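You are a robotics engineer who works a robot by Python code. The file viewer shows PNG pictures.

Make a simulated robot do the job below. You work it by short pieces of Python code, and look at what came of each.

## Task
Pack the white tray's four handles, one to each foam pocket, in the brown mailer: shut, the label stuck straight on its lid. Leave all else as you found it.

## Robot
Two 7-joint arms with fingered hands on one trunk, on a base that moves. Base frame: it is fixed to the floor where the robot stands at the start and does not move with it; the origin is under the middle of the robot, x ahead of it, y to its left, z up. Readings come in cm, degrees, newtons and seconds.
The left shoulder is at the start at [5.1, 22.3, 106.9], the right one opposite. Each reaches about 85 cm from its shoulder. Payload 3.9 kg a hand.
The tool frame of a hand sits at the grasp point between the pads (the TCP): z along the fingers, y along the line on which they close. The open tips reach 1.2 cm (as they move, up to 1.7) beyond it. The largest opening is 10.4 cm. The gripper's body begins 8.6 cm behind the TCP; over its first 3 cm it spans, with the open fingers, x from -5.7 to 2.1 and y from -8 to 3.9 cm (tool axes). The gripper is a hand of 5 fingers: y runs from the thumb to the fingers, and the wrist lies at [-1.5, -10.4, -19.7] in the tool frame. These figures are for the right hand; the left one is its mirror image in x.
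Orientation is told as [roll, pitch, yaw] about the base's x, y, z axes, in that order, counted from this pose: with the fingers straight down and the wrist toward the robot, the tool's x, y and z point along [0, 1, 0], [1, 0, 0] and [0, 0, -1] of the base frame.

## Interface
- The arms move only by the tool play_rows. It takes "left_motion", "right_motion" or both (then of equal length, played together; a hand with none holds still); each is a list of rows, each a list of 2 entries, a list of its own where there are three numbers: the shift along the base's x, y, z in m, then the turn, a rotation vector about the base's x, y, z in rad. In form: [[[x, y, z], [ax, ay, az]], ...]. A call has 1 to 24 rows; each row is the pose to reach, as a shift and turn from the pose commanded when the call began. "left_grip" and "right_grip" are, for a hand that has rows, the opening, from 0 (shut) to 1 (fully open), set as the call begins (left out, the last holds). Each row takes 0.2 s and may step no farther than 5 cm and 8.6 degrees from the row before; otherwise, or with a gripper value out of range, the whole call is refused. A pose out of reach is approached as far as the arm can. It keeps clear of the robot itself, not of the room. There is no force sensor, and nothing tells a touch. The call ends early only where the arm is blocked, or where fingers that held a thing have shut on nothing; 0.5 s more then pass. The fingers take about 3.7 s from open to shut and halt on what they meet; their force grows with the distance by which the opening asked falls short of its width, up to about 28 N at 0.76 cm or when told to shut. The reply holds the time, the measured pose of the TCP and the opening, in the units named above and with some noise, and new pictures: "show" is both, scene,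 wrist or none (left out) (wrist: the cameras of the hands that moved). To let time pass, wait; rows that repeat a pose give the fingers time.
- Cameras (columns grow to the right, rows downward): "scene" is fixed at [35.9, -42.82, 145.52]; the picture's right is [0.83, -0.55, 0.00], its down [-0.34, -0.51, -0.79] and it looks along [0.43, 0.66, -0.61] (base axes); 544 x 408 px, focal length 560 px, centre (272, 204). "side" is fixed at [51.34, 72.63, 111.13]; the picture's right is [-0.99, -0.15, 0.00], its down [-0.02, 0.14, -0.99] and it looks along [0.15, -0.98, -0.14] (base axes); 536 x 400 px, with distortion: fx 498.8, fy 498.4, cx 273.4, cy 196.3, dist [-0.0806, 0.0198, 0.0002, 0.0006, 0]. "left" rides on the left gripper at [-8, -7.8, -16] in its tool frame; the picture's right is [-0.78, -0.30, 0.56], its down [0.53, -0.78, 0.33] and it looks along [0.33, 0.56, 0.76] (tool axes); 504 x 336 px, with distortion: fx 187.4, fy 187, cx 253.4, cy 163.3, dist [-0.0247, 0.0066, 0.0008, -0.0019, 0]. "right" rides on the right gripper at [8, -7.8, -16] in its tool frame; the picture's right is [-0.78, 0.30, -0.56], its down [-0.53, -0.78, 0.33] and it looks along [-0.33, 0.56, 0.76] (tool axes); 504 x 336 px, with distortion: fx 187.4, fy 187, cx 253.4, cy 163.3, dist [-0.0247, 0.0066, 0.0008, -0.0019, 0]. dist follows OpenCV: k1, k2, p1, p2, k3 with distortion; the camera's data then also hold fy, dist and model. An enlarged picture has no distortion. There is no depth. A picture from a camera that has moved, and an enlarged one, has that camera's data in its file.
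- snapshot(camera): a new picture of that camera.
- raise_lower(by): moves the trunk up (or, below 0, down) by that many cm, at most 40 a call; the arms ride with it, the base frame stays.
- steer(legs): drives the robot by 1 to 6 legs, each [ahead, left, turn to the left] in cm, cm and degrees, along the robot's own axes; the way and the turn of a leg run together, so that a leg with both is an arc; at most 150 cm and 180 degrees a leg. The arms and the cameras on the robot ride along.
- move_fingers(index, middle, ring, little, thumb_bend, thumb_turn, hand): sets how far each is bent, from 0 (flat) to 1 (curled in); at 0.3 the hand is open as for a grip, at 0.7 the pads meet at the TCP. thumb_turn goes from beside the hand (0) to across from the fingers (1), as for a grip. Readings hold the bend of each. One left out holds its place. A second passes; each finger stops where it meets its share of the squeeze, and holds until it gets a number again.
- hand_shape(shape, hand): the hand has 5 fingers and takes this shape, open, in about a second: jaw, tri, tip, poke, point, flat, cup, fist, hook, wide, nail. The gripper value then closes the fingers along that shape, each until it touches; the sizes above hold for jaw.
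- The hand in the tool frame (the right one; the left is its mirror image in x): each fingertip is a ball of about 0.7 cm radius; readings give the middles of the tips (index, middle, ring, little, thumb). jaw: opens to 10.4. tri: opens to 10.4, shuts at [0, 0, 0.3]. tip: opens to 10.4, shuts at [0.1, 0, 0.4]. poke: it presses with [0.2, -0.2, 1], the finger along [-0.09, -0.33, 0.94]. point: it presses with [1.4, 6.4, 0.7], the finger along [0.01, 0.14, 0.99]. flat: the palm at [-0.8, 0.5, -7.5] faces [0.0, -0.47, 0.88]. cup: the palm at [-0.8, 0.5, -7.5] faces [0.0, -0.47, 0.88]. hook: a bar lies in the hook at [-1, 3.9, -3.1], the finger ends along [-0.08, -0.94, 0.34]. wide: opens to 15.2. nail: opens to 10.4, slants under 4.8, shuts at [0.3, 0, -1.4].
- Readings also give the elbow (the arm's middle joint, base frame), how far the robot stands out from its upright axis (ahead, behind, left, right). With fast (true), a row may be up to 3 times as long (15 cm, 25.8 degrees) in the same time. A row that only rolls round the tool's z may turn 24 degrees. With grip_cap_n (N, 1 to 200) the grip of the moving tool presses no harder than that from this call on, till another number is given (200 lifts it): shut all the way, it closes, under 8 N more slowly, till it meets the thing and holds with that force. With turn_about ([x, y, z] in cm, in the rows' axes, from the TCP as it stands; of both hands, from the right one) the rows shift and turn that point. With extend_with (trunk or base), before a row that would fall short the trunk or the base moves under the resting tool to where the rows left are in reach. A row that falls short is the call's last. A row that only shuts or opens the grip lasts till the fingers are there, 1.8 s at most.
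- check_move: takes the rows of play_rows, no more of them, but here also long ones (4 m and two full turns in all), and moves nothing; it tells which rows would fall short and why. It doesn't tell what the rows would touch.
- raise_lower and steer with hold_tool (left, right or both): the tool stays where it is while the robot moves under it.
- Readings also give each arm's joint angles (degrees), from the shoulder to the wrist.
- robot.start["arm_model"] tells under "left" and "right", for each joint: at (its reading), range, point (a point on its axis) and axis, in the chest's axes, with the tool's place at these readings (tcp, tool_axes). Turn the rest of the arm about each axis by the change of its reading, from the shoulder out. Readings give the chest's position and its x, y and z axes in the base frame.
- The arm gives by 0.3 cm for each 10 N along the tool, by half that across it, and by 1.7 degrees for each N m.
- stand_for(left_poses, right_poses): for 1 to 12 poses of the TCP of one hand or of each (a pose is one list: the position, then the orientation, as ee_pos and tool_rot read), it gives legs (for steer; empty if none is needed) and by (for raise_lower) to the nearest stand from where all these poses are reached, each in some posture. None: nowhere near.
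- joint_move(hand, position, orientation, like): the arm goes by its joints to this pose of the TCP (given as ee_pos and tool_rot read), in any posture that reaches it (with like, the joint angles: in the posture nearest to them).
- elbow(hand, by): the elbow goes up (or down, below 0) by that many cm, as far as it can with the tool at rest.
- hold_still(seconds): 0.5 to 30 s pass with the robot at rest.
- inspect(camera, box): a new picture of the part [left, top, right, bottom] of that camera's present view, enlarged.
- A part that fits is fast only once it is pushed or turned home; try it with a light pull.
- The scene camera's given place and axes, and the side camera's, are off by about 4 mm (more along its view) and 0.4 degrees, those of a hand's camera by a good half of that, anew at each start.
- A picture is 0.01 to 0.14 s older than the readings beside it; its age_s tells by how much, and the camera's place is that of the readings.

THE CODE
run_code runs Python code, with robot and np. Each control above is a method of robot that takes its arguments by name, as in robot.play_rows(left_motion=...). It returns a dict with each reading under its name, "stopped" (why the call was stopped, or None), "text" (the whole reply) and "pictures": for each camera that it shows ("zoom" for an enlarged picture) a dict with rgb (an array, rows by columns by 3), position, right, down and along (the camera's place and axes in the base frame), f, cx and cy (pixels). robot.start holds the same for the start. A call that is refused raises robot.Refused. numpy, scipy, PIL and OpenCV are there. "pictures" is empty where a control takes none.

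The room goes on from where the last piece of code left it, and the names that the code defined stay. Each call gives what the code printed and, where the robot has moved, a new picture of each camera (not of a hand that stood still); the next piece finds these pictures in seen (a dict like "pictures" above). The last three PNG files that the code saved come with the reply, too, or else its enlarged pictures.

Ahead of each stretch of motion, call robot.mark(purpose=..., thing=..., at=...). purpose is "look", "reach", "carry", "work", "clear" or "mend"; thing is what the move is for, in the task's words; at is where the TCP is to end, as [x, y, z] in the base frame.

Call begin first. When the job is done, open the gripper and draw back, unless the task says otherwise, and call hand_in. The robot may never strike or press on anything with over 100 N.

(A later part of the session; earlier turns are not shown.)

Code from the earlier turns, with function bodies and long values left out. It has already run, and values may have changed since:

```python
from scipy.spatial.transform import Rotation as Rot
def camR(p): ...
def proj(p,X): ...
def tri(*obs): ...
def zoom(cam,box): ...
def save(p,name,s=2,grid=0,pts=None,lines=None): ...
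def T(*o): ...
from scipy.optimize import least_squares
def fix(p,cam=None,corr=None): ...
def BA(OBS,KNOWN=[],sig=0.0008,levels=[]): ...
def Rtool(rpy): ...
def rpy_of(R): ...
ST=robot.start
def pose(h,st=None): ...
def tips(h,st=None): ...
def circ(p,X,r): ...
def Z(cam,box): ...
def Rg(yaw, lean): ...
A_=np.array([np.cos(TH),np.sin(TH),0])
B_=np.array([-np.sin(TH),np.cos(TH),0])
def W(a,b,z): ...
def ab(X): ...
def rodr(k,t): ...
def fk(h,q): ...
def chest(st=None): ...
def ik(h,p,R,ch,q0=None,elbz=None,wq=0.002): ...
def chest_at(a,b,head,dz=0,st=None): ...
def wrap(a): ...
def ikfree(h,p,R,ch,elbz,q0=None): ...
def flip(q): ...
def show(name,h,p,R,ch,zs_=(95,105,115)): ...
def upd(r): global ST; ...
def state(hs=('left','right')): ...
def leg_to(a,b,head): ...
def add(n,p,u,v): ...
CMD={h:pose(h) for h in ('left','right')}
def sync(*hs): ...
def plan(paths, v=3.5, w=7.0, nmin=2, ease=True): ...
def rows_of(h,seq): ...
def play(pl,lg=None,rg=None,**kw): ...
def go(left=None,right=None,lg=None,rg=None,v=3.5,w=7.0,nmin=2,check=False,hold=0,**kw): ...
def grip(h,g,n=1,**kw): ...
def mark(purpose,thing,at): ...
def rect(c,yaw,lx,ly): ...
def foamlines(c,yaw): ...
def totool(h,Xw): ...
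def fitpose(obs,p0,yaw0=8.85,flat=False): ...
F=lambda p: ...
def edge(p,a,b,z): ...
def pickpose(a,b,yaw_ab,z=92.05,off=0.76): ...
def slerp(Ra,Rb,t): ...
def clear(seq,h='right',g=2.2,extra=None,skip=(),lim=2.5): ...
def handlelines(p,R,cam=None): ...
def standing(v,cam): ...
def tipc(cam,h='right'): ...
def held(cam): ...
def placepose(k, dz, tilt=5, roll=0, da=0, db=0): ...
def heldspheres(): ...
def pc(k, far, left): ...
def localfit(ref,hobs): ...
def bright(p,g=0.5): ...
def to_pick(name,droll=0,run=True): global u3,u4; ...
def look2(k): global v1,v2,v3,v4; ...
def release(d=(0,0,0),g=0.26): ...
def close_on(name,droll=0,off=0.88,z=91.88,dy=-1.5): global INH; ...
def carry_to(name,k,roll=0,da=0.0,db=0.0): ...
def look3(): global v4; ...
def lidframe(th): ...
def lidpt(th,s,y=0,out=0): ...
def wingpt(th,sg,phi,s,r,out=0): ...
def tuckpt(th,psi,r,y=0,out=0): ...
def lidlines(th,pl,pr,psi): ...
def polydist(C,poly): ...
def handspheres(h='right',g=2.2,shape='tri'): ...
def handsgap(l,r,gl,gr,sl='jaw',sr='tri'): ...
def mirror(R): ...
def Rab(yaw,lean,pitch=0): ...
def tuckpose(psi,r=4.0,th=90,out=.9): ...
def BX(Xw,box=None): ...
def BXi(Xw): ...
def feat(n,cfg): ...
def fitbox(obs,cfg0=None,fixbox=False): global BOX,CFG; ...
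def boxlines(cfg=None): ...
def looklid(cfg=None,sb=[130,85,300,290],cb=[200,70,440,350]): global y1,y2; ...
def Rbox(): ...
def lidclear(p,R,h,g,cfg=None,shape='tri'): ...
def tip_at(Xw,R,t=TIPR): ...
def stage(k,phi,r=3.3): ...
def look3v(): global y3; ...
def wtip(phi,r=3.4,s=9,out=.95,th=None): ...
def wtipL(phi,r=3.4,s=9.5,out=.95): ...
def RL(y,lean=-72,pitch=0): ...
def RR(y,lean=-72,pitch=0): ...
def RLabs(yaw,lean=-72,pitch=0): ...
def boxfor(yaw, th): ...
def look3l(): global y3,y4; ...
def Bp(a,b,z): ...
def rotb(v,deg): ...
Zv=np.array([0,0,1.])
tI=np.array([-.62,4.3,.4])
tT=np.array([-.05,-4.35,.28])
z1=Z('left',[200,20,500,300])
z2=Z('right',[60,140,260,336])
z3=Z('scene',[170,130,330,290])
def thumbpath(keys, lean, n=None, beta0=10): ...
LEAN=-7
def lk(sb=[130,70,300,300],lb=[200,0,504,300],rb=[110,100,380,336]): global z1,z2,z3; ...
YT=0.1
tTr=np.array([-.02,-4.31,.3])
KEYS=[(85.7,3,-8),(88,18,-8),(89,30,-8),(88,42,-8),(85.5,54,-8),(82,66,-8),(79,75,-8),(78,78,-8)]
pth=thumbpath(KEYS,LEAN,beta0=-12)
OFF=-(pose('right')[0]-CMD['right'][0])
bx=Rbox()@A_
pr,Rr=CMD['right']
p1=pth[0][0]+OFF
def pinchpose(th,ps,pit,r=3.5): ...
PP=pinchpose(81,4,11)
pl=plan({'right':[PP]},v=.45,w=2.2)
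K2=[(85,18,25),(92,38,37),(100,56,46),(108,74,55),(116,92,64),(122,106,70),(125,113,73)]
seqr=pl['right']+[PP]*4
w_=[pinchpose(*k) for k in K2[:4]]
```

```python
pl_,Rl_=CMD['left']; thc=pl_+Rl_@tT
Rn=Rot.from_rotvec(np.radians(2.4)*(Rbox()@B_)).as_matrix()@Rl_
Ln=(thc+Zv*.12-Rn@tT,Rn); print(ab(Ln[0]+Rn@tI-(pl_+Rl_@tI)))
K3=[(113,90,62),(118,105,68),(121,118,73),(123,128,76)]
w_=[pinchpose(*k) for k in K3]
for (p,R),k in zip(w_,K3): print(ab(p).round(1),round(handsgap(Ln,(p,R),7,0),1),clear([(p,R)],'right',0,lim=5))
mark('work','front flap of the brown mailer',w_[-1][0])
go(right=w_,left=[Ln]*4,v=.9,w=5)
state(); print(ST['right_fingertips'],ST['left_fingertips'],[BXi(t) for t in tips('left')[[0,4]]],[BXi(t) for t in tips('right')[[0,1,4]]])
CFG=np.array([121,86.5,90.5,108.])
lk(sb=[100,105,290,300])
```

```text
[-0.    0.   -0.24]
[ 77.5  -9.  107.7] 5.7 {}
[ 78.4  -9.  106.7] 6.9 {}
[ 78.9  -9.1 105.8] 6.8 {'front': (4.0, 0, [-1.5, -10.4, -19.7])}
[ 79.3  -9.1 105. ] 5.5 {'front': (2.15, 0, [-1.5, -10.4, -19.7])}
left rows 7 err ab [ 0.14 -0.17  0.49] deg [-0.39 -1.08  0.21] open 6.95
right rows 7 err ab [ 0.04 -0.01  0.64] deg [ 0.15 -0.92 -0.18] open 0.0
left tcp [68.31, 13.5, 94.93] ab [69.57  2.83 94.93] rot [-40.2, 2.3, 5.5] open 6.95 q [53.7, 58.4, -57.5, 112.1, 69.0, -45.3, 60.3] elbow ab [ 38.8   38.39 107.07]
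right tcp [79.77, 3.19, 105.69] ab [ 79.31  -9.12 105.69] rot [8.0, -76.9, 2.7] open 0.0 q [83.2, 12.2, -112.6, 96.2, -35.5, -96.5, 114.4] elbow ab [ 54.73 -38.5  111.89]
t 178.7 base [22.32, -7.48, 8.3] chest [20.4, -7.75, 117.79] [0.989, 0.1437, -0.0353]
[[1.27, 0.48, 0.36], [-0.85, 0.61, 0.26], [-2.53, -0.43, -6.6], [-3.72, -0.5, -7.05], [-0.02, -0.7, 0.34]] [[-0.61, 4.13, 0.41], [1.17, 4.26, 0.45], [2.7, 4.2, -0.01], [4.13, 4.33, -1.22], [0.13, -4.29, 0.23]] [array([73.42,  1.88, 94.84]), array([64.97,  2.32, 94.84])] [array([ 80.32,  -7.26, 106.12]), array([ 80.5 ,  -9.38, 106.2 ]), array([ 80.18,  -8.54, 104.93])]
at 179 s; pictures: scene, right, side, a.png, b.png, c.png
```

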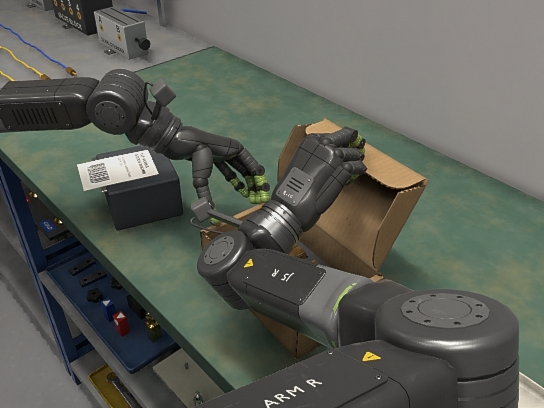

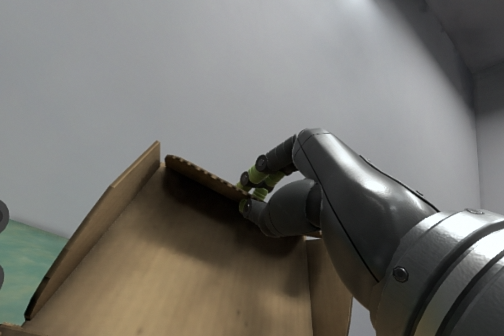

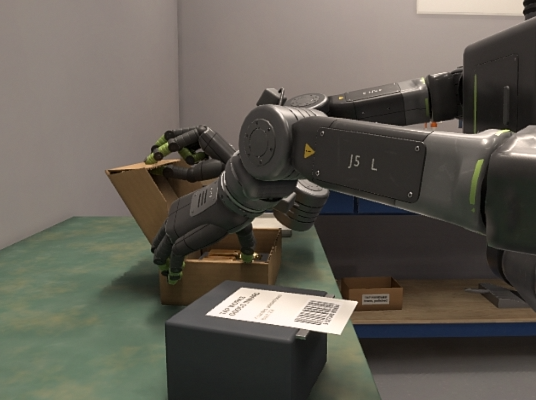

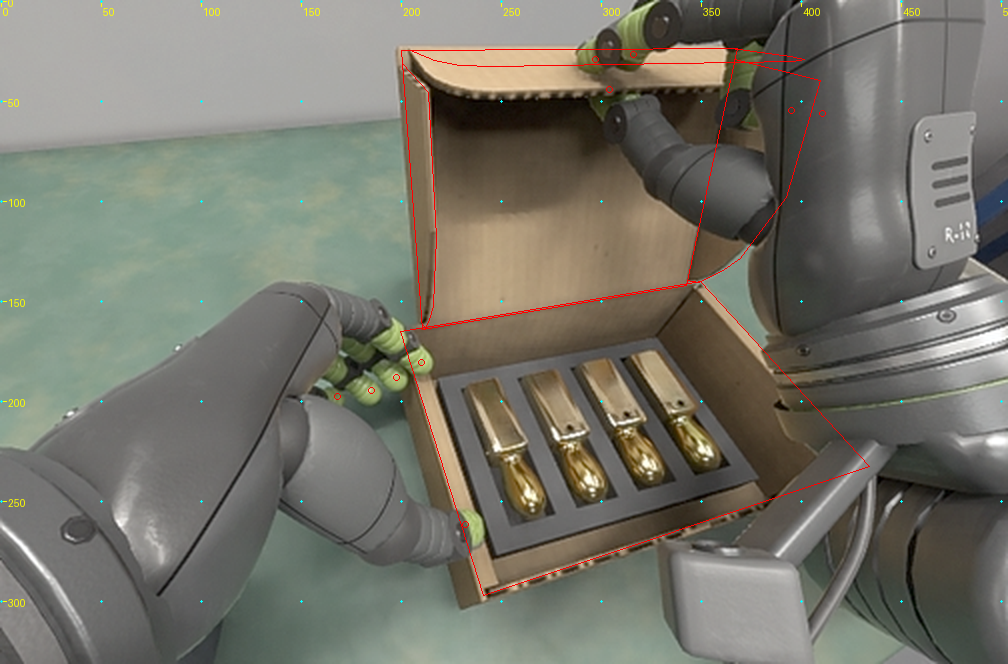

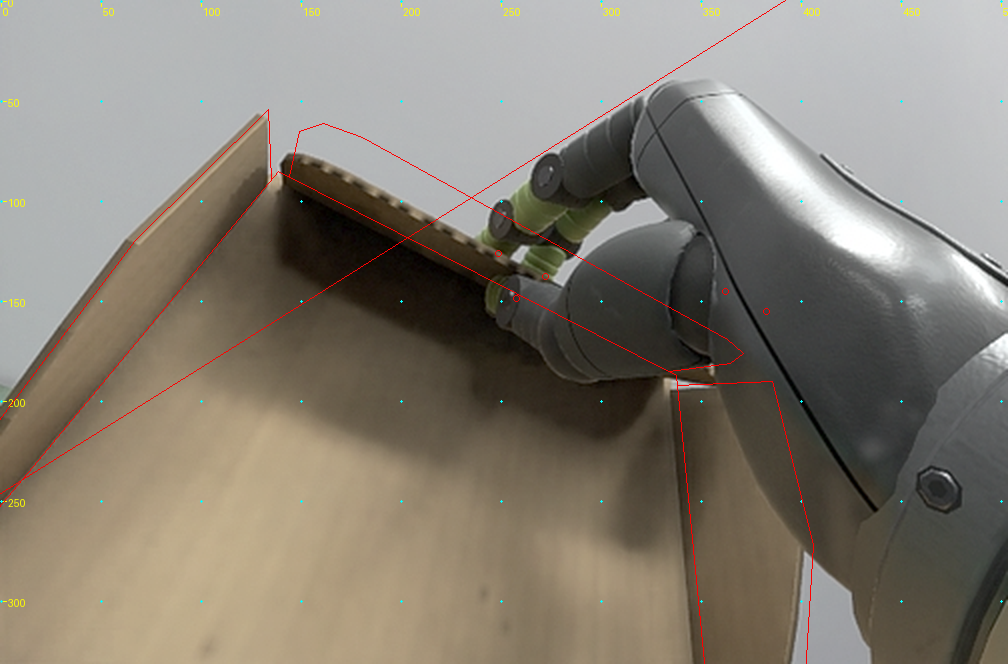

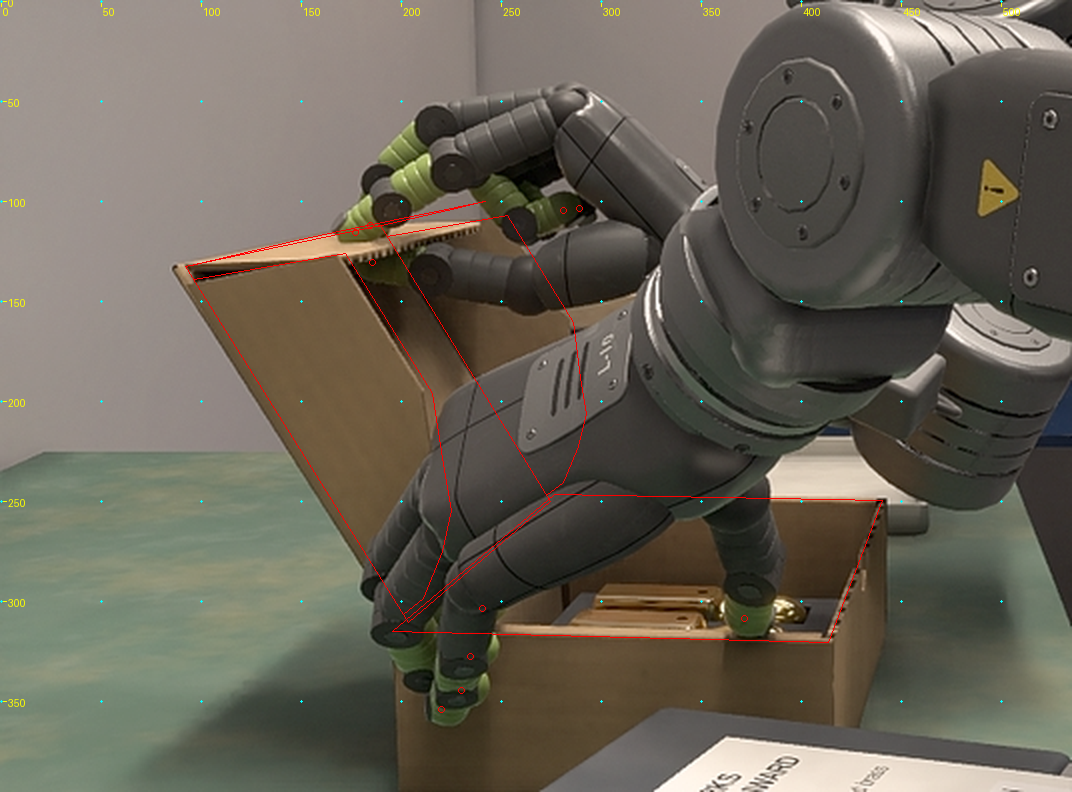

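```python
K4=[(116,107,72),(104,84,66),(94,67,60),(88,58,56)]
w_=[pinchpose(*k,r=3.35) for k in K4]
for (p,R),k in zip(w_,K4): print(ab(p).round(1),round(handsgap(CMD['left'],(p,R),7,0),1),clear([(p,R)],'right',0,lim=5))
def thumbloc(g): return np.array([0,-np.interp(g,[0,2.2,4.65,7,10.3],[.78,1.9,3.2,4.31,5.9]),.3])
# release rows: thumb slides out toward the edge as the hand opens and turns back
rel=[]
for i,(r_th,out,pit) in enumerate([(3.0,-1.0,56),(3.0,-1.3,56),(3.15,-1.6,55),(3.6,-1.9,52),(4.4,-2.1,47),(5.4,-2.1,41),(6.4,-1.9,35),(7.2,-1.5,30),(7.6,-1.2,27)]):
    g=min(7,.56*(i+1)); R=RR(0,LEAN,pit); p=BX(tuckpt(88,58,r_th,YT,out))-Zv*.1-R@thumbloc(g); rel.append((p,R))
    print(i,ab(p).round(1),lidclear(p,R,'right',g,[88,87,90,56])['tuck'],round(handsgap(CMD['left'],(p,R),7,g),1))
print(lidclear(p,R,'right',7,[88,87,90,56]))
```

```text
[ 78.   -9.  106.6] 7.8 {}
[ 75.6  -8.8 108.2] 6.7 {}
[ 73.4  -8.6 108.9] 7.0 {}
[ 72.1  -8.5 109.1] 7.6 {}
0 [ 72.3  -8.5 109.1] (-0.06, 6) 7.5
1 [ 72.3  -8.5 109.1] (0.2, 6) 7.5
2 [ 72.2  -8.5 109.1] (0.46, 6) 7.5
3 [ 71.9  -8.5 109.2] (0.68, 6) 7.6
4 [ 71.4  -8.4 109.6] (0.99, 6) 7.9
5 [ 71.   -8.4 110.1] (1.41, 6) 8.5
6 [ 70.7  -8.4 110.8] (1.55, 15) 9.4
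7 [ 70.6  -8.3 111.5] (1.73, 15) 10.2
8 [ 70.7  -8.4 112. ] (1.87, 15) 10.8
{'lid': (5.07, 6), 'wL': (10.01, 0), 'wR': (10.05, 6), 'tuck': (2.73, 15)}
at 179 s; pictures: none, as the robot has not moved
```

```python
mark('work','front flap of the brown mailer',w_[-1][0])
go(right=w_,left=[CMD['left']]*4,v=1.5,w=6)
rel=[]
for i,(r_th,out,pit) in enumerate([(3.0,-1.0,56),(3.0,-1.3,56),(3.15,-1.6,55),(3.6,-1.9,52),(4.4,-2.1,47),(5.4,-2.0,41),(6.3,-1.7,34),(7.0,-1.2,27),(7.3,-.7,21),(7.4,-.4,17)]):
    g=min(7,.56*(i+1)); R=RR(0,LEAN,pit); p=BX(tuckpt(88,58,r_th,YT,out))-Zv*.1-R@thumbloc(g); rel.append((p,R))
mark('reach','front flap of the brown mailer',rel[-1][0])
play({'right':rel,'left':[CMD['left']]*len(rel)},rg=7/10.4)
state(); print(ST['right_fingertips'],ST['left_fingertips'],[BXi(t) for t in tips('left')[[0,4]]],[BXi(t) for t in tips('right')[[0,1,4]]])
CFG=np.array([88,86.5,90.5,56.])
lk(sb=[130,85,290,300])
```

```text
left rows 8 err ab [ 0.18 -0.15  0.53] deg [-0.49 -1.07  0.32] open 7.07
right rows 8 err ab [-0.03  0.23 -0.01] deg [ 0.08 -0.41  0.22] open 0.0
right rows 10 err ab [0.04 0.22 0.01] deg [-0.13 -0.39  0.02] open 7.13
left rows 10 err ab [ 0.13 -0.12  0.49] deg [-0.48 -0.87  0.12] open 6.99
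left tcp [68.3, 13.55, 94.93] ab [69.57  2.88 94.93] rot [-40.3, 2.5, 5.4] open 6.99 q [53.8, 58.4, -57.4, 112.1, 69.2, -45.4, 60.1] elbow ab [ 38.8   38.39 107.07]
right tcp [72.26, 2.92, 112.11] ab [ 71.85  -8.23 112.11] rot [6.9, -17.4, 3.9] open 7.13 q [90.9, 14.0, -70.9, 106.3, 38.0, -100.8, 83.2] elbow ab [ 55.15 -39.47 117.63]
t 184.1 base [22.32, -7.48, 8.3] chest [20.44, -7.6, 117.85] [0.989, 0.1438, -0.0358]
[[0.92, 4.19, 0.29], [-0.85, 4.13, 0.35], [-2.46, -0.77, -5.53], [-3.72, -0.89, -6.14], [0.0, -4.3, 0.32]] [[-0.68, 4.17, 0.4], [1.17, 4.26, 0.45], [2.7, 4.2, -0.01], [4.13, 4.33, -1.22], [-0.02, -4.25, 0.23]] [array([73.45,  1.88, 94.88]), array([65.02,  2.26, 94.95])] [array([ 76.55,  -7.38, 113.19]), array([ 76.58,  -9.13, 112.92]), array([ 68.49,  -8.3 , 110.52])]
at 184 s; pictures: scene, right, side, a.png, b.png, c.png
```

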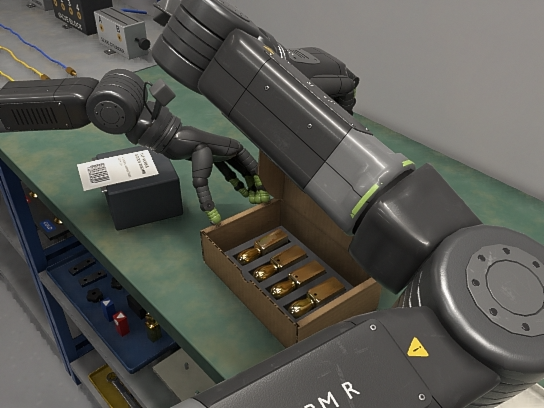

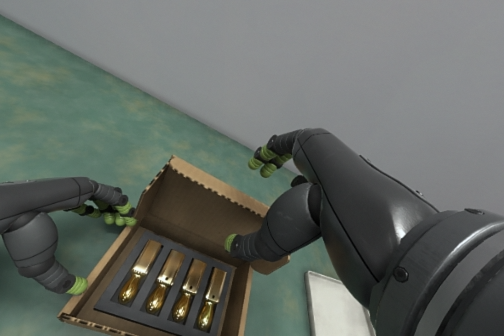

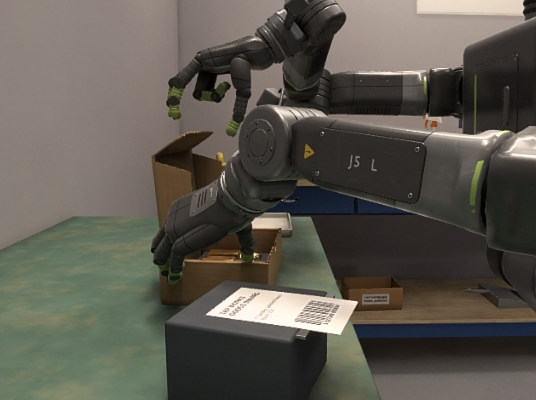

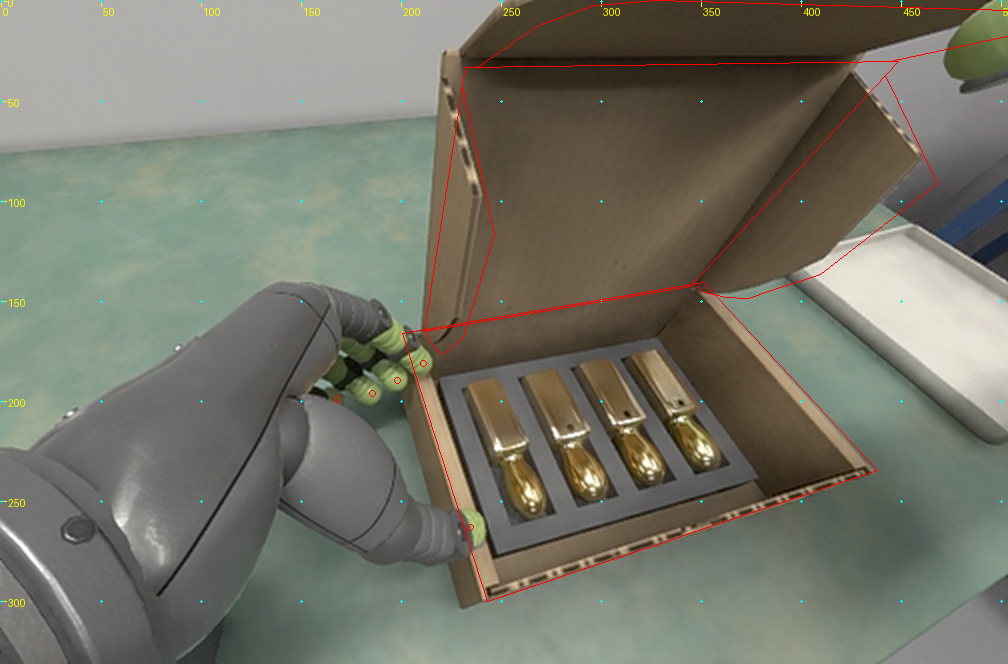

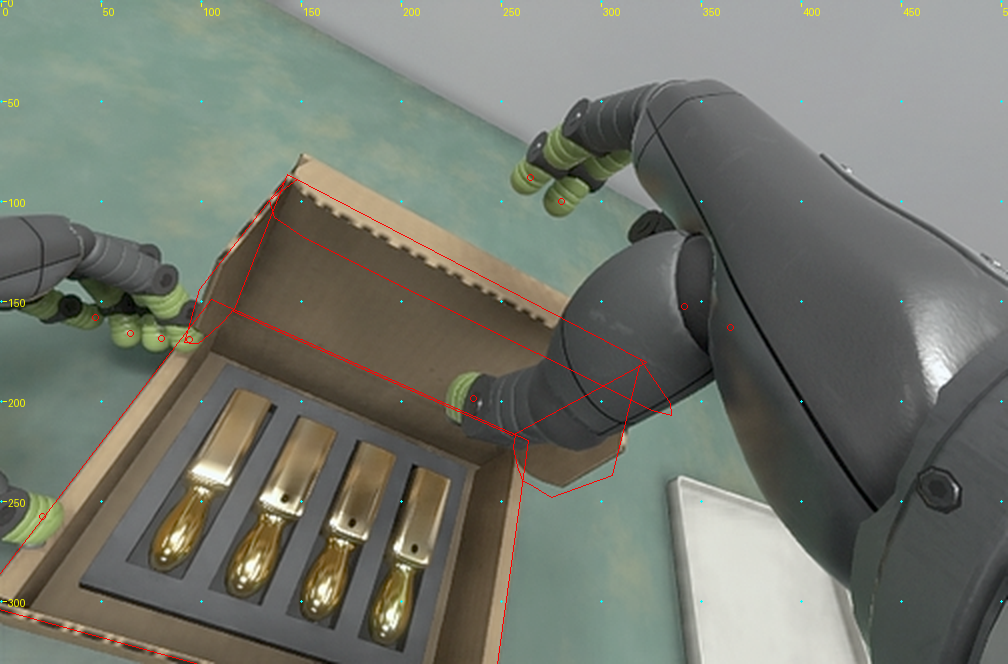

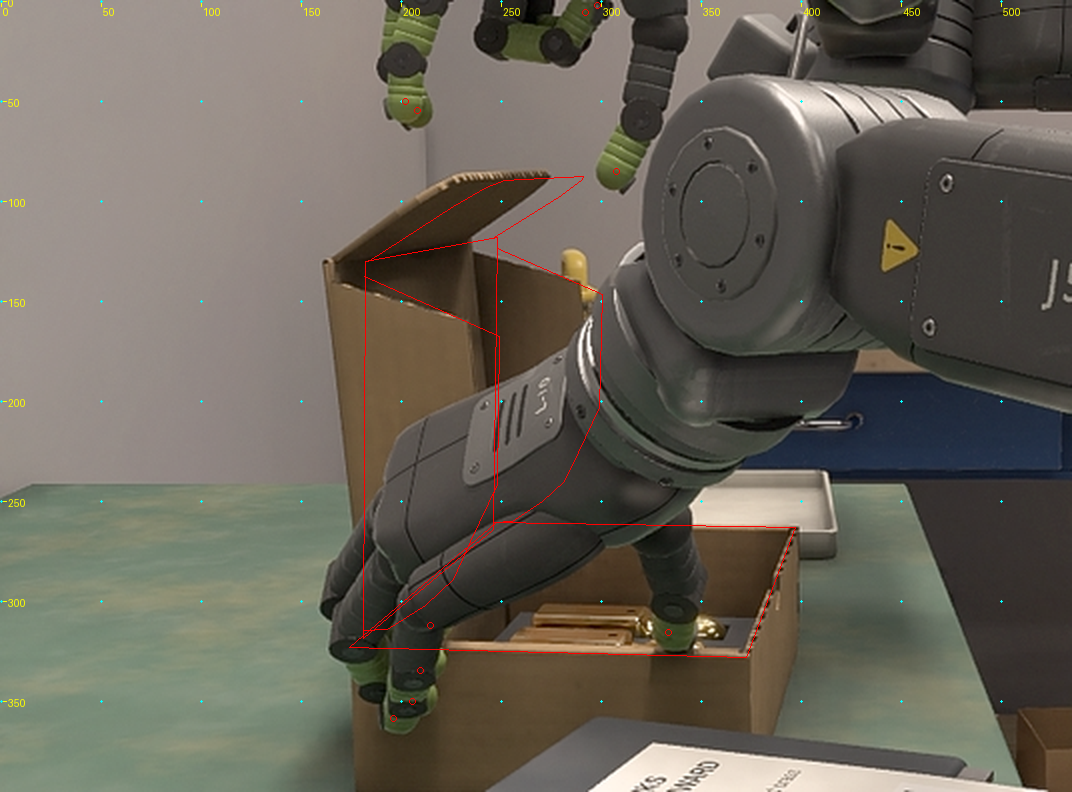

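```python
fitbox([('wLtip',z1,475,195),('wRtip',z1,921,153),('lidL',z1,446,51),('lidR',z1,862,54),('FLt',z1,487,599),('FRt',z1,872,470),('lidL',z3,327,260),('lidR',z3,470,237),('tL',z3,458,177),('tR',z3,548,174),('lidL',z2,303,155),('wLtip',z2,252,218),('FLt',z3,748,656),('FRt',z3,796,528)])
th0,ps0=CFG[0],CFG[3]
def onflap(th,ps,r,pit,out=.89):
    R=RR(0,LEAN,pit); return BX(tuckpt(th,ps,r,YT,out))-Zv*.05-R@tTr-Rbox()@B_*.15,R
w1=[onflap(th0,ps0,7.0,6,1.3),onflap(th0,ps0,5.3,-4,1.65),onflap(th0,ps0,4.5,-8,1.25)]
w2=[onflap(th0-5,ps0+1.5,4.45,-8,1.05),onflap(79,64,4.4,-8,1.0),onflap(69,70,4.3,-8),onflap(64,79,4.15,-5),onflap(61,90,4.0,-2)]
pl=go(right=w1+w2,left=[CMD['left']]*8,v=1.3,w=5,check=True)
print([lidclear(p,R,'right',7)['tuck'] for p,R in pl['right'][:8]], min(handsgap(CMD['left'],x_,7,7) for x_ in pl['right']))
mark('work','lid of the brown mailer',w2[-1][0])
play(pl)
state(); print(ST['right_fingertips'],[BXi(t) for t in tips('left')[[0,4]]],[BXi(t) for t in tips('right')[[0,1,4]]])
CFG=np.array([61,87,90.5,90.])
lk(sb=[140,105,300,300])
```

```text
box [-0.64  0.39 -5.08] cfg [94.29 84.43 92.45 60.16] res [0.06 0.06 0.11 0.27 0.08 0.16 0.17 0.2  0.05 0.04 0.12 1.84 0.1  0.03]
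16 rows; every row is in reach
left fingertips at the last pose, as now bent (base frame): [[72.5, 13.4, 94.2], [72.3, 14.6, 93.1], [72.2, 16.1, 92.4], [72.1, 18.0, 92.3], [64.0, 13.0, 94.4]]
right fingertips at the last pose, as now bent (base frame): [[74.0, 3.9, 104.3], [74.1, 2.1, 104.1], [69.5, -0.6, 110.0], [69.4, -1.8, 110.4], [65.6, 2.4, 104.6]]
[(2.99, 15), (2.1, 15), (1.44, 15), (1.2, 15), (0.87, 15), (0.59, 15), (-0.16, 15), (-0.54, 15)] 8.701623385340067
left rows 16 err ab [ 0.11 -0.14  0.51] deg [-0.49 -1.07  0.22] open 6.83
right rows 16 err ab [-0.05  0.12  0.13] deg [-0.13 -0.39  0.24] open 7.13
left tcp [68.28, 13.52, 94.95] ab [69.55  2.85 94.95] rot [-40.3, 2.3, 5.5] open 6.83 q [53.7, 58.4, -57.4, 112.2, 69.0, -45.2, 60.3] elbow ab [ 38.8   38.39 107.07]
right tcp [69.78, 2.53, 104.89] ab [ 69.34  -8.24 104.89] rot [6.9, 1.6, 4.0] open 7.13 q [89.8, 15.4, -75.1, 101.4, 54.9, -96.2, 85.9] elbow ab [ 55.04 -40.23 117.24]
t 187.8 base [22.32, -7.48, 8.3] chest [20.39, -7.72, 117.85] [0.989, 0.1438, -0.035]
[[0.92, 4.19, 0.29], [-0.85, 4.13, 0.35], [-2.46, -0.77, -5.53], [-3.72, -0.89, -6.14], [0.0, -4.3, 0.32]] [array([73.4 ,  1.85, 94.92]), array([64.86,  2.04, 94.99])] [array([ 74.16,  -7.6 , 104.6 ]), array([ 74.1 ,  -9.35, 104.33]), array([ 65.68,  -8.55, 104.69])]
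at 188 s; pictures: scene, right, side, a.png, b.png, c.png
```

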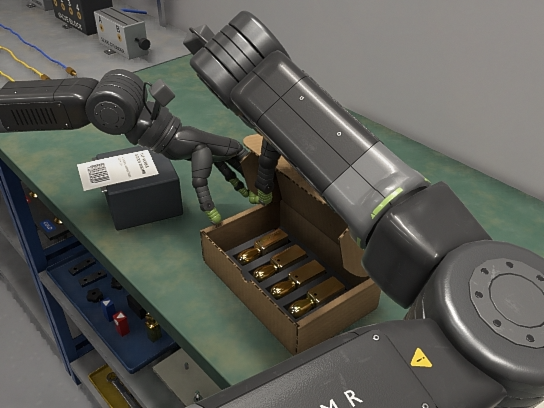

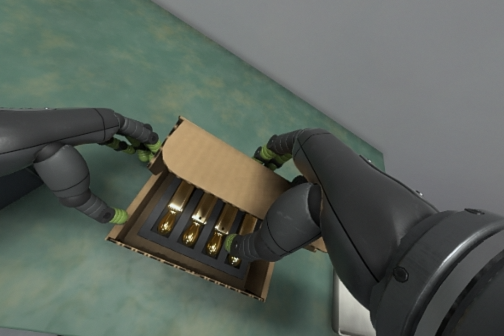

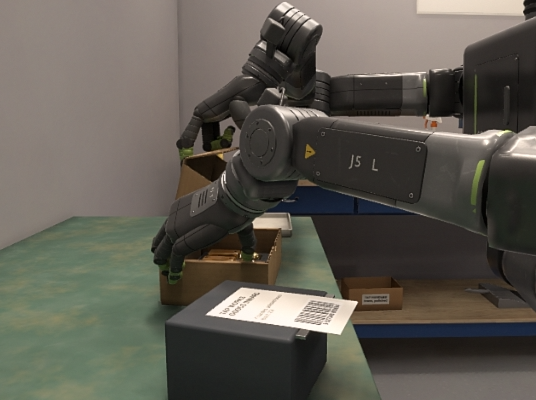

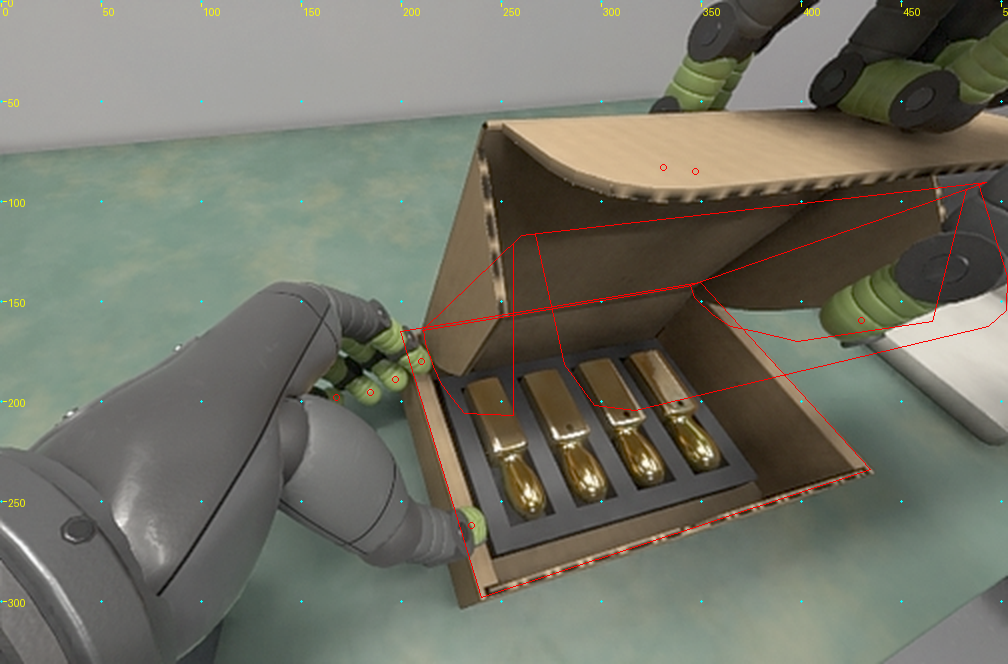

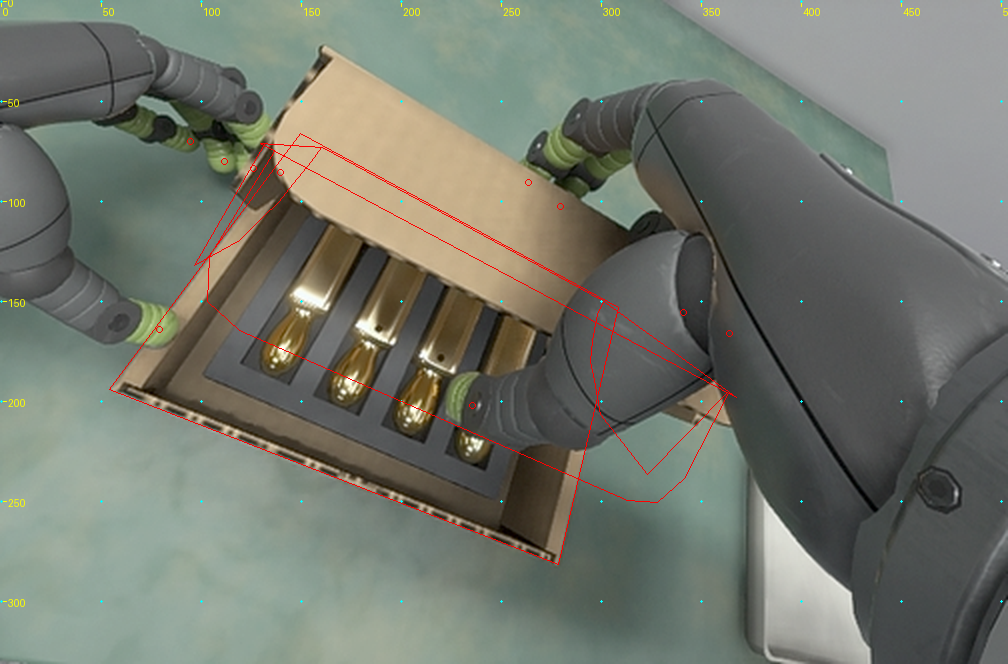

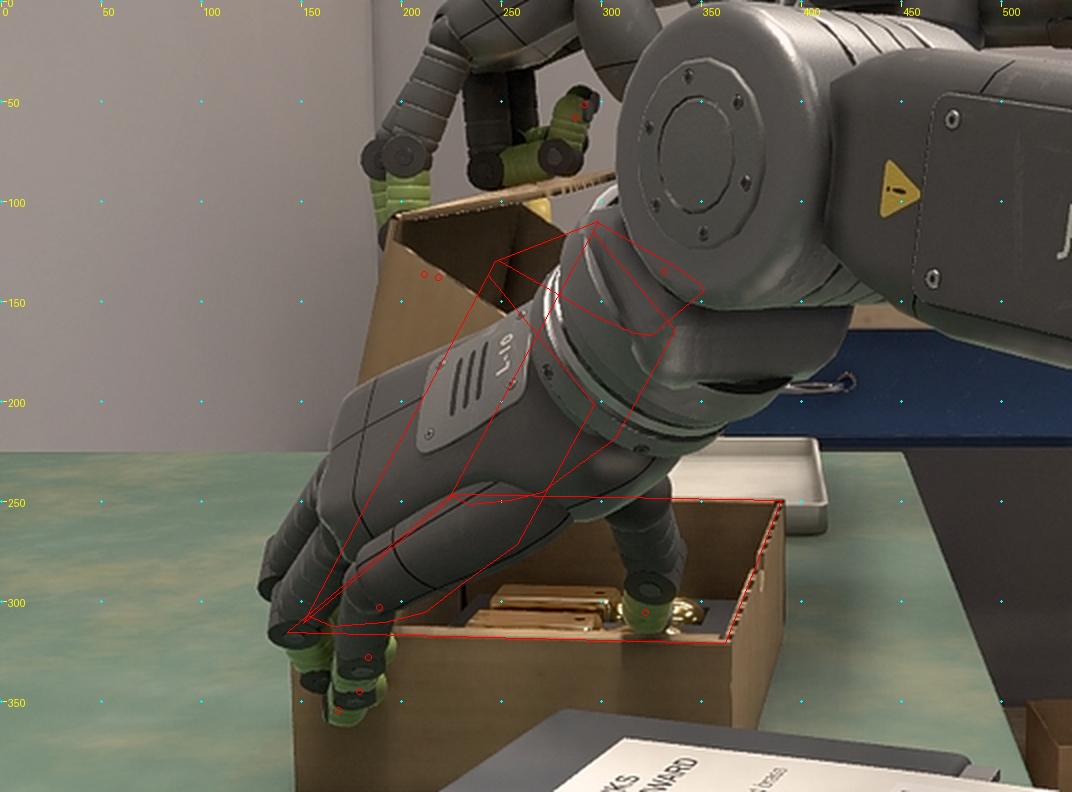

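```python
CFG=np.array([75,87,91,62.])
fitbox([('wLtip',z1,504,317),('lidL',z1,486,123),('FLt',z1,484,597),('FRt',z1,870,468),('lidL',z3,397,214),('lidL',z2,325,46),('tL',z2,312,215),('tL',z1,672,194),('FLt',z3,726,641),('FRt',z3,784,500),('FLt',z2,112,389),('FRt',z2,558,562)])
def lidco(Xw,th):
    H,e,n=lidframe(th); d=BXi(Xw)-H; return np.array([d@e,d[1],-d@n])
def flapco(Xw,th,ps):
    o=ab(tuckpt(th,ps,0)); d=BXi(Xw)-o; return np.array([d@(ab(tuckpt(th,ps,1))-o),d[1],d@(ab(tuckpt(th,ps,0,0,1))-o)])
print([lidco(t,CFG[0]) for t in tips('right')[:2]],flapco(tips('right')[4],CFG[0],CFG[3]),lidclear(*pose('right'),'right',7))
def midloc(g): return np.array([-.88,np.interp(g,[0,2.2,4.65,7,10.3],[.7,1.8,3.15,4.17,5.9]),.37])
def onlid(th,s,pit,g,out=.88):
    R=RR(0,LEAN,pit); return BX(lidpt(th,s,YT-.85,out))-Zv*.05-Rbox()@B_*.12-R@midloc(g),R
K5=[(72,10.5,-3.5,7.5),(68,10.5,-5.5,8.1),(63,10.45,-7,8.2),(58,10.4,-8,8.2),(53,10.3,-8,8.2),(49.5,10.25,-8,8.2),(48,10.2,-8,8.2)]
seqr=[onlid(*k) for k in K5]
print(ab(CMD['right'][0]))
for k,(p,R) in zip(K5,seqr):
    print(k,ab(p).round(1),flapco(p+R@thumbloc(k[3]),k[0],61).round(2),lidclear(p,R,'right',k[3],[k[0],87,91,61])['tuck'],round(handsgap(CMD['left'],(p,R),7,k[3]),1))
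print(robot.check_move(right_motion=rows_of('right',seqr))['text'])
```

```text
box [-0.63  0.34 -5.01] cfg [76.09 85.96 91.   67.25] res [0.07 0.08 0.04 0.06 0.2  0.06 0.23 0.2  0.06 0.13 0.04 0.12]
[array([10.67,  1.07,  0.58]), array([10.42, -0.68,  0.46])] [ 6.81  0.13 -3.5 ] {'lid': (-0.28, 0), 'wL': (7.72, 0), 'wR': (4.07, 23), 'tuck': (-0.37, 22)}
[ 69.38  -8.36 104.76]
(72, 10.5, -3.5, 7.5) [ 68.7  -8.3 105.1] [ 6.74 -0.01 -3.16] (0.01, 22) 9.1
(68, 10.5, -5.5, 8.1) [ 67.7  -8.2 105. ] [ 7.41 -0.01 -2.23] (0.23, 22) 9.2
(63, 10.45, -7, 8.2) [ 66.8  -8.2 104.8] [ 7.43 -0.01 -1.18] (0.45, 22) 9.2
(58, 10.4, -8, 8.2) [ 66.1  -8.1 104.5] [ 7.25 -0.01 -0.23] (0.7, 22) 9.0
(53, 10.3, -8, 8.2) [ 65.3  -8.  103.9] [ 7.   -0.01  0.51] (0.9, 22) 8.7
(49.5, 10.25, -8, 8.2) [ 64.8  -8.  103.6] [ 6.79 -0.01  1.02] (0.98, 15) 8.5
(48, 10.2, -8, 8.2) [ 64.7  -8.  103.4] [ 6.67 -0.01  1.22] (1.0, 15) 8.4
every row is in reach
right fingertips at the last pose, as now bent (base frame): [[69.2, 3.5, 102.5], [69.3, 1.7, 102.3], [65.4, -0.9, 108.6], [65.3, -2.1, 109.0], [60.9, 2.0, 103.6]]
at 188 s; pictures: scene, side
```

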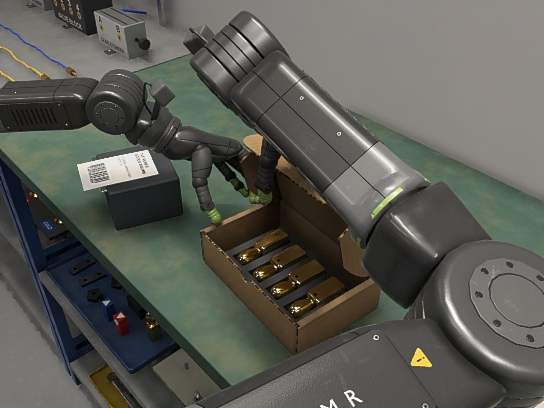

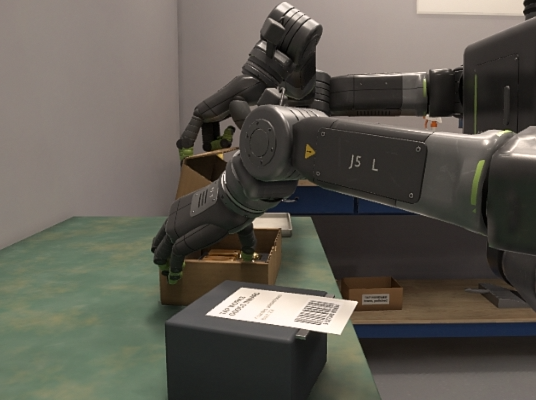

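```python
K5=[(72,10.5,-3.5,7.5,.7),(68,10.5,-5.5,7.8,.7),(63,10.45,-7,7.8,.7),(58,10.4,-8,7.8,.72),(53,10.3,-8,7.8,.75),(49.5,10.25,-8,7.8,.75),(48,10.2,-8,7.8,.75)]
seqr=[onlid(*k) for k in K5]
mark('work','lid of the brown mailer',seqr[-1][0])
play({'right':seqr,'left':[CMD['left']]*len(seqr)},rg=7.8/10.4)
state(); print(ST['right_fingertips'],[BXi(t) for t in tips('left')[[0,4]]])
CFG=np.array([48,88,91,61.])
print([lidco(t,CFG[0]) for t in tips('right')[:2]],flapco(tips('right')[4],CFG[0],CFG[3]))
def lk2(lb=[220,60,504,300],rb=[80,90,350,336],cb=[180,150,420,370]):
    global z1,z2,z4
    P=np.r_[tips('left'),tips('right')]
    z1=Z('left',lb); save(bright(z1,.7),'a.png',2,50,lines=boxlines(),pts=P)
    z2=Z('right',rb); save(bright(z2,.7),'b.png',2,50,lines=boxlines(),pts=P)
    z4=Z('scene',cb); save(bright(z4,.7),'c.png',2,50,lines=boxlines(),pts=P)
lk2()
```

```text
right rows 7 err ab [0.09 0.07 0.08] deg [ 0.04 -0.71  0.15] open 7.8
left rows 7 err ab [ 0.12 -0.    0.54] deg [-0.29 -1.08  0.41] open 6.95
left tcp [68.27, 13.66, 94.98] ab [69.56  2.99 94.98] rot [-40.1, 2.3, 5.7] open 6.95 q [53.7, 58.5, -57.4, 112.2, 68.7, -45.2, 60.5] elbow ab [ 38.64  38.28 106.88]
right tcp [65.31, 2.16, 103.32] ab [ 64.86  -7.91 103.32] rot [7.1, 7.3, 4.0] open 7.8 q [87.3, 15.3, -73.8, 106.8, 59.0, -100.4, 90.9] elbow ab [ 55.1  -40.15 115.65]
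t 189.7 base [22.32, -7.48, 8.3] chest [20.58, -7.65, 117.82] [0.9889, 0.1439, -0.0356]
[[0.85, 4.48, 0.33], [-0.7, 4.62, 0.47], [-2.52, -0.69, -5.45], [-3.72, -0.89, -6.14], [0.05, -4.67, 0.33]] [array([73.4 ,  2.05, 94.94]), array([64.91,  2.3 , 94.9 ])]
[array([10.45,  0.93,  0.99]), array([10.12, -0.59,  0.84])] [6.31 0.11 0.98]
at 190 s; pictures: scene, right, side, a.png, b.png, c.png
```

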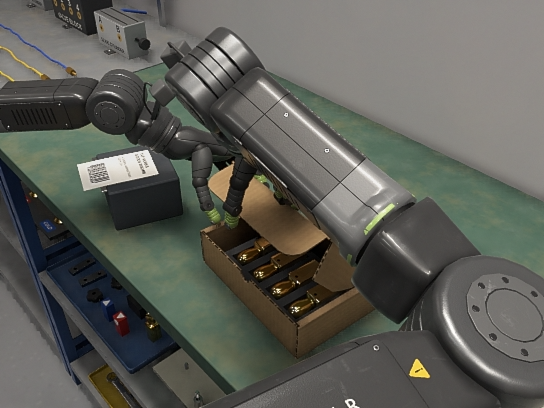

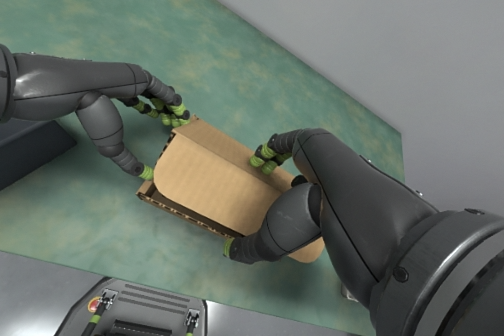

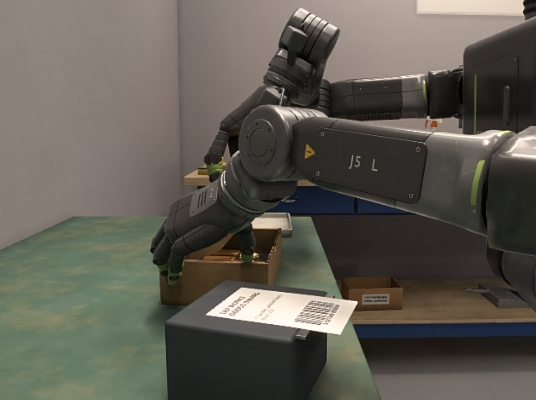

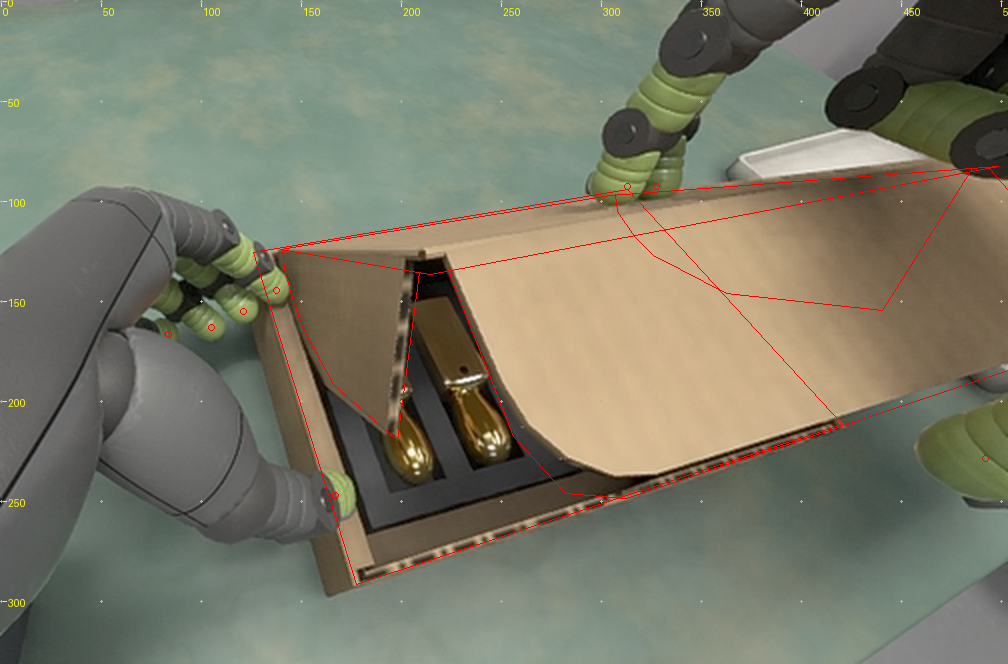

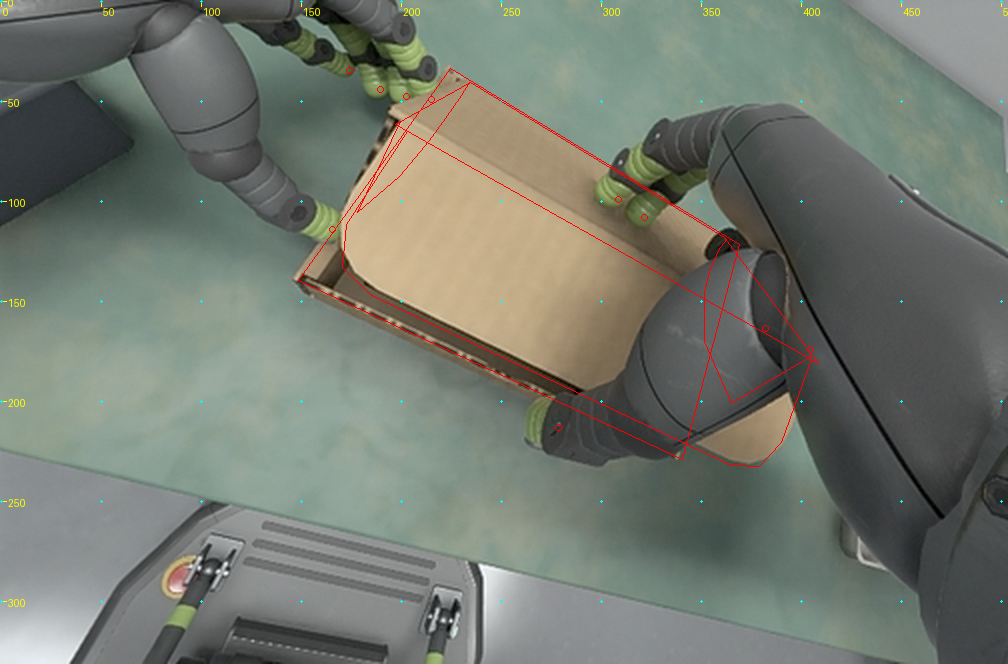

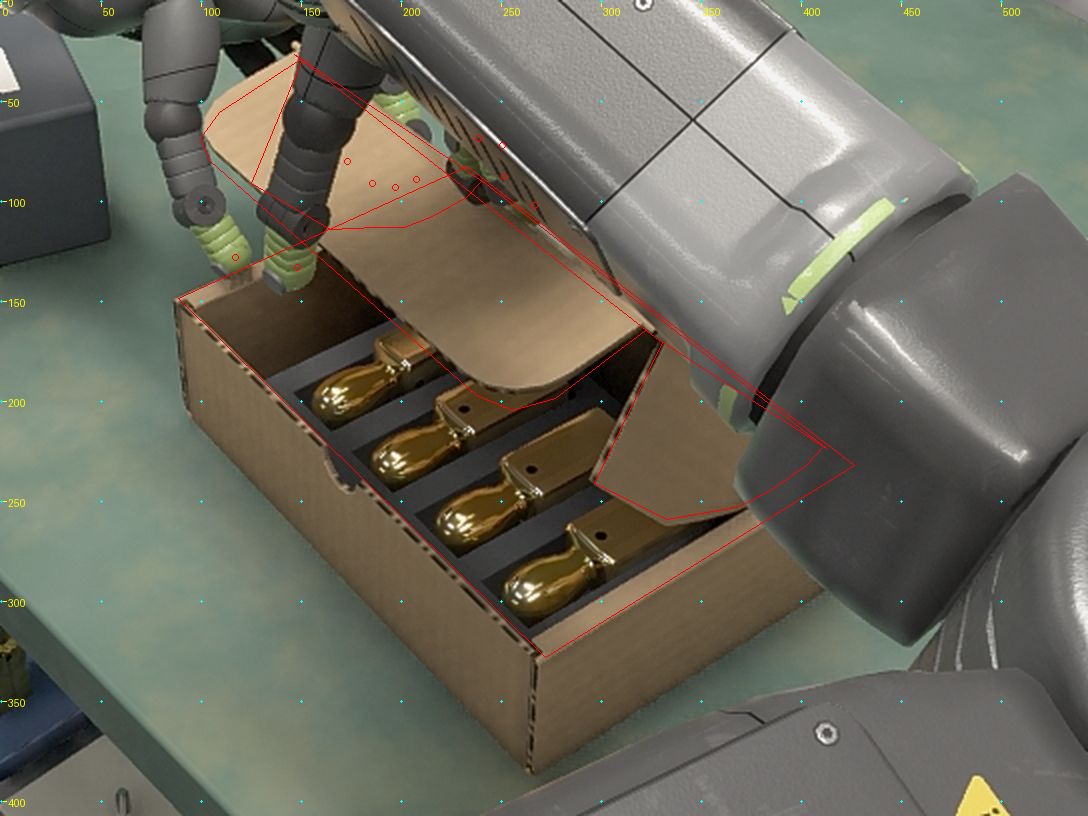

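```python
fitbox([('wLtip',z1,394,436),('lidL',z1,423,255),('FLt',z1,357,584),('lidL',z2,391,112),('tL',z2,368,290),('tL',z1,640,477),('FLt',z4,178,299),('FRt',z4,535,660),('wRtip',z4,594,480),('lidR',z4,652,336),('tR',z4,478,383),('FLt',z2,294,279)])
print([lidco(t,CFG[0]) for t in tips('right')[:2]],flapco(tips('right')[4],CFG[0],CFG[3]))
def twocontact(th,ps,s,r,out,outl=.7):
    def res(x):
        p,R=onlid(th,s,x[0],x[1],outl); c=flapco(p+Zv*.05+R@thumbloc(x[1]),th,ps); return [c[0]-r,c[2]-out]
    x_=least_squares(res,[5,6]).x
    return onlid(th,s,x_[0],x_[1],outl),x_
for k in [(32,60,10,3.9,1.15),(31,75,10,3.8,.9),(30,90,10,3.7,.9),(28,105,10,3.6,.9),(22,105,10,3.6,.9),(16,102,10,3.6,.9)]:
    (p,R),x_=twocontact(*k); print(k,x_.round(2),ab(p).round(1),lidclear(p,R,'right',x_[1],[k[0],88,91,k[1]]),round(handsgap(CMD['left'],(p,R),7,x_[1]),1),ab(tuckpt(k[0],k[1],5.2,0,.13)).round(2),BXi(p+R@thumbloc(x_[1])).round(2))
```

```text
box [-0.79  0.37 -5.76] cfg [49.55 86.86 88.82 58.7 ] res [0.05 0.13 0.1  0.19 0.12 0.14 0.09 0.03 0.02 0.16 0.16 0.09]
[array([10.38,  0.93,  0.82]), array([10.04, -0.59,  0.69])] [ 6.52 -0.01  0.34]
(32, 60, 10, 3.9, 1.15) [-1.71  5.64] [ 63.7  -7.8 100.5] {'lid': (-0.23, 6), 'wL': (7.9, 0), 'wR': (4.8, 23), 'tuck': (0.19, 15)} 7.1 [60.13 -8.62 98.87] [ 60.8   -8.63 100.34]
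(31, 75, 10, 3.8, 0.9) [8.74 5.02] [63.8 -7.8 99.8] {'lid': (-0.24, 6), 'wL': (7.9, 0), 'wR': (4.55, 23), 'tuck': (-0.05, 15)} 7.8 [60.83 -8.62 97.48] [61.31 -8.63 98.96]
(30, 90, 10, 3.7, 0.9) [17.3   4.46] [64.  -7.8 99.2] {'lid': (-0.25, 6), 'wL': (7.9, 0), 'wR': (4.39, 23), 'tuck': (-0.04, 15)} 8.9 [61.83 -8.62 96.36] [61.92 -8.63 98.  ]
(28, 105, 10, 3.6, 0.9) [26.71  3.89] [64.2 -7.9 98.6] {'lid': (-0.25, 6), 'wL': (7.89, 0), 'wR': (4.26, 23), 'tuck': (-0.03, 15)} 9.8 [63.02 -8.62 95.35] [62.63 -8.63 97.04]
(22, 105, 10, 3.6, 0.9) [32.71  3.89] [63.8 -7.8 97.4] {'lid': (-0.25, 6), 'wL': (7.89, 0), 'wR': (4.26, 23), 'tuck': (-0.02, 15)} 9.6 [62.96 -8.62 93.97] [62.39 -8.63 95.61]
(16, 102, 10, 3.6, 0.9) [37.09  4.  ] [63.4 -7.8 96.2] {'lid': (-0.25, 6), 'wL': (7.89, 0), 'wR': (4.29, 23), 'tuck': (-0.02, 15)} 9.2 [62.78 -8.62 92.62] [62.12 -8.63 94.22]
at 190 s; pictures: none, as the robot has not moved
```

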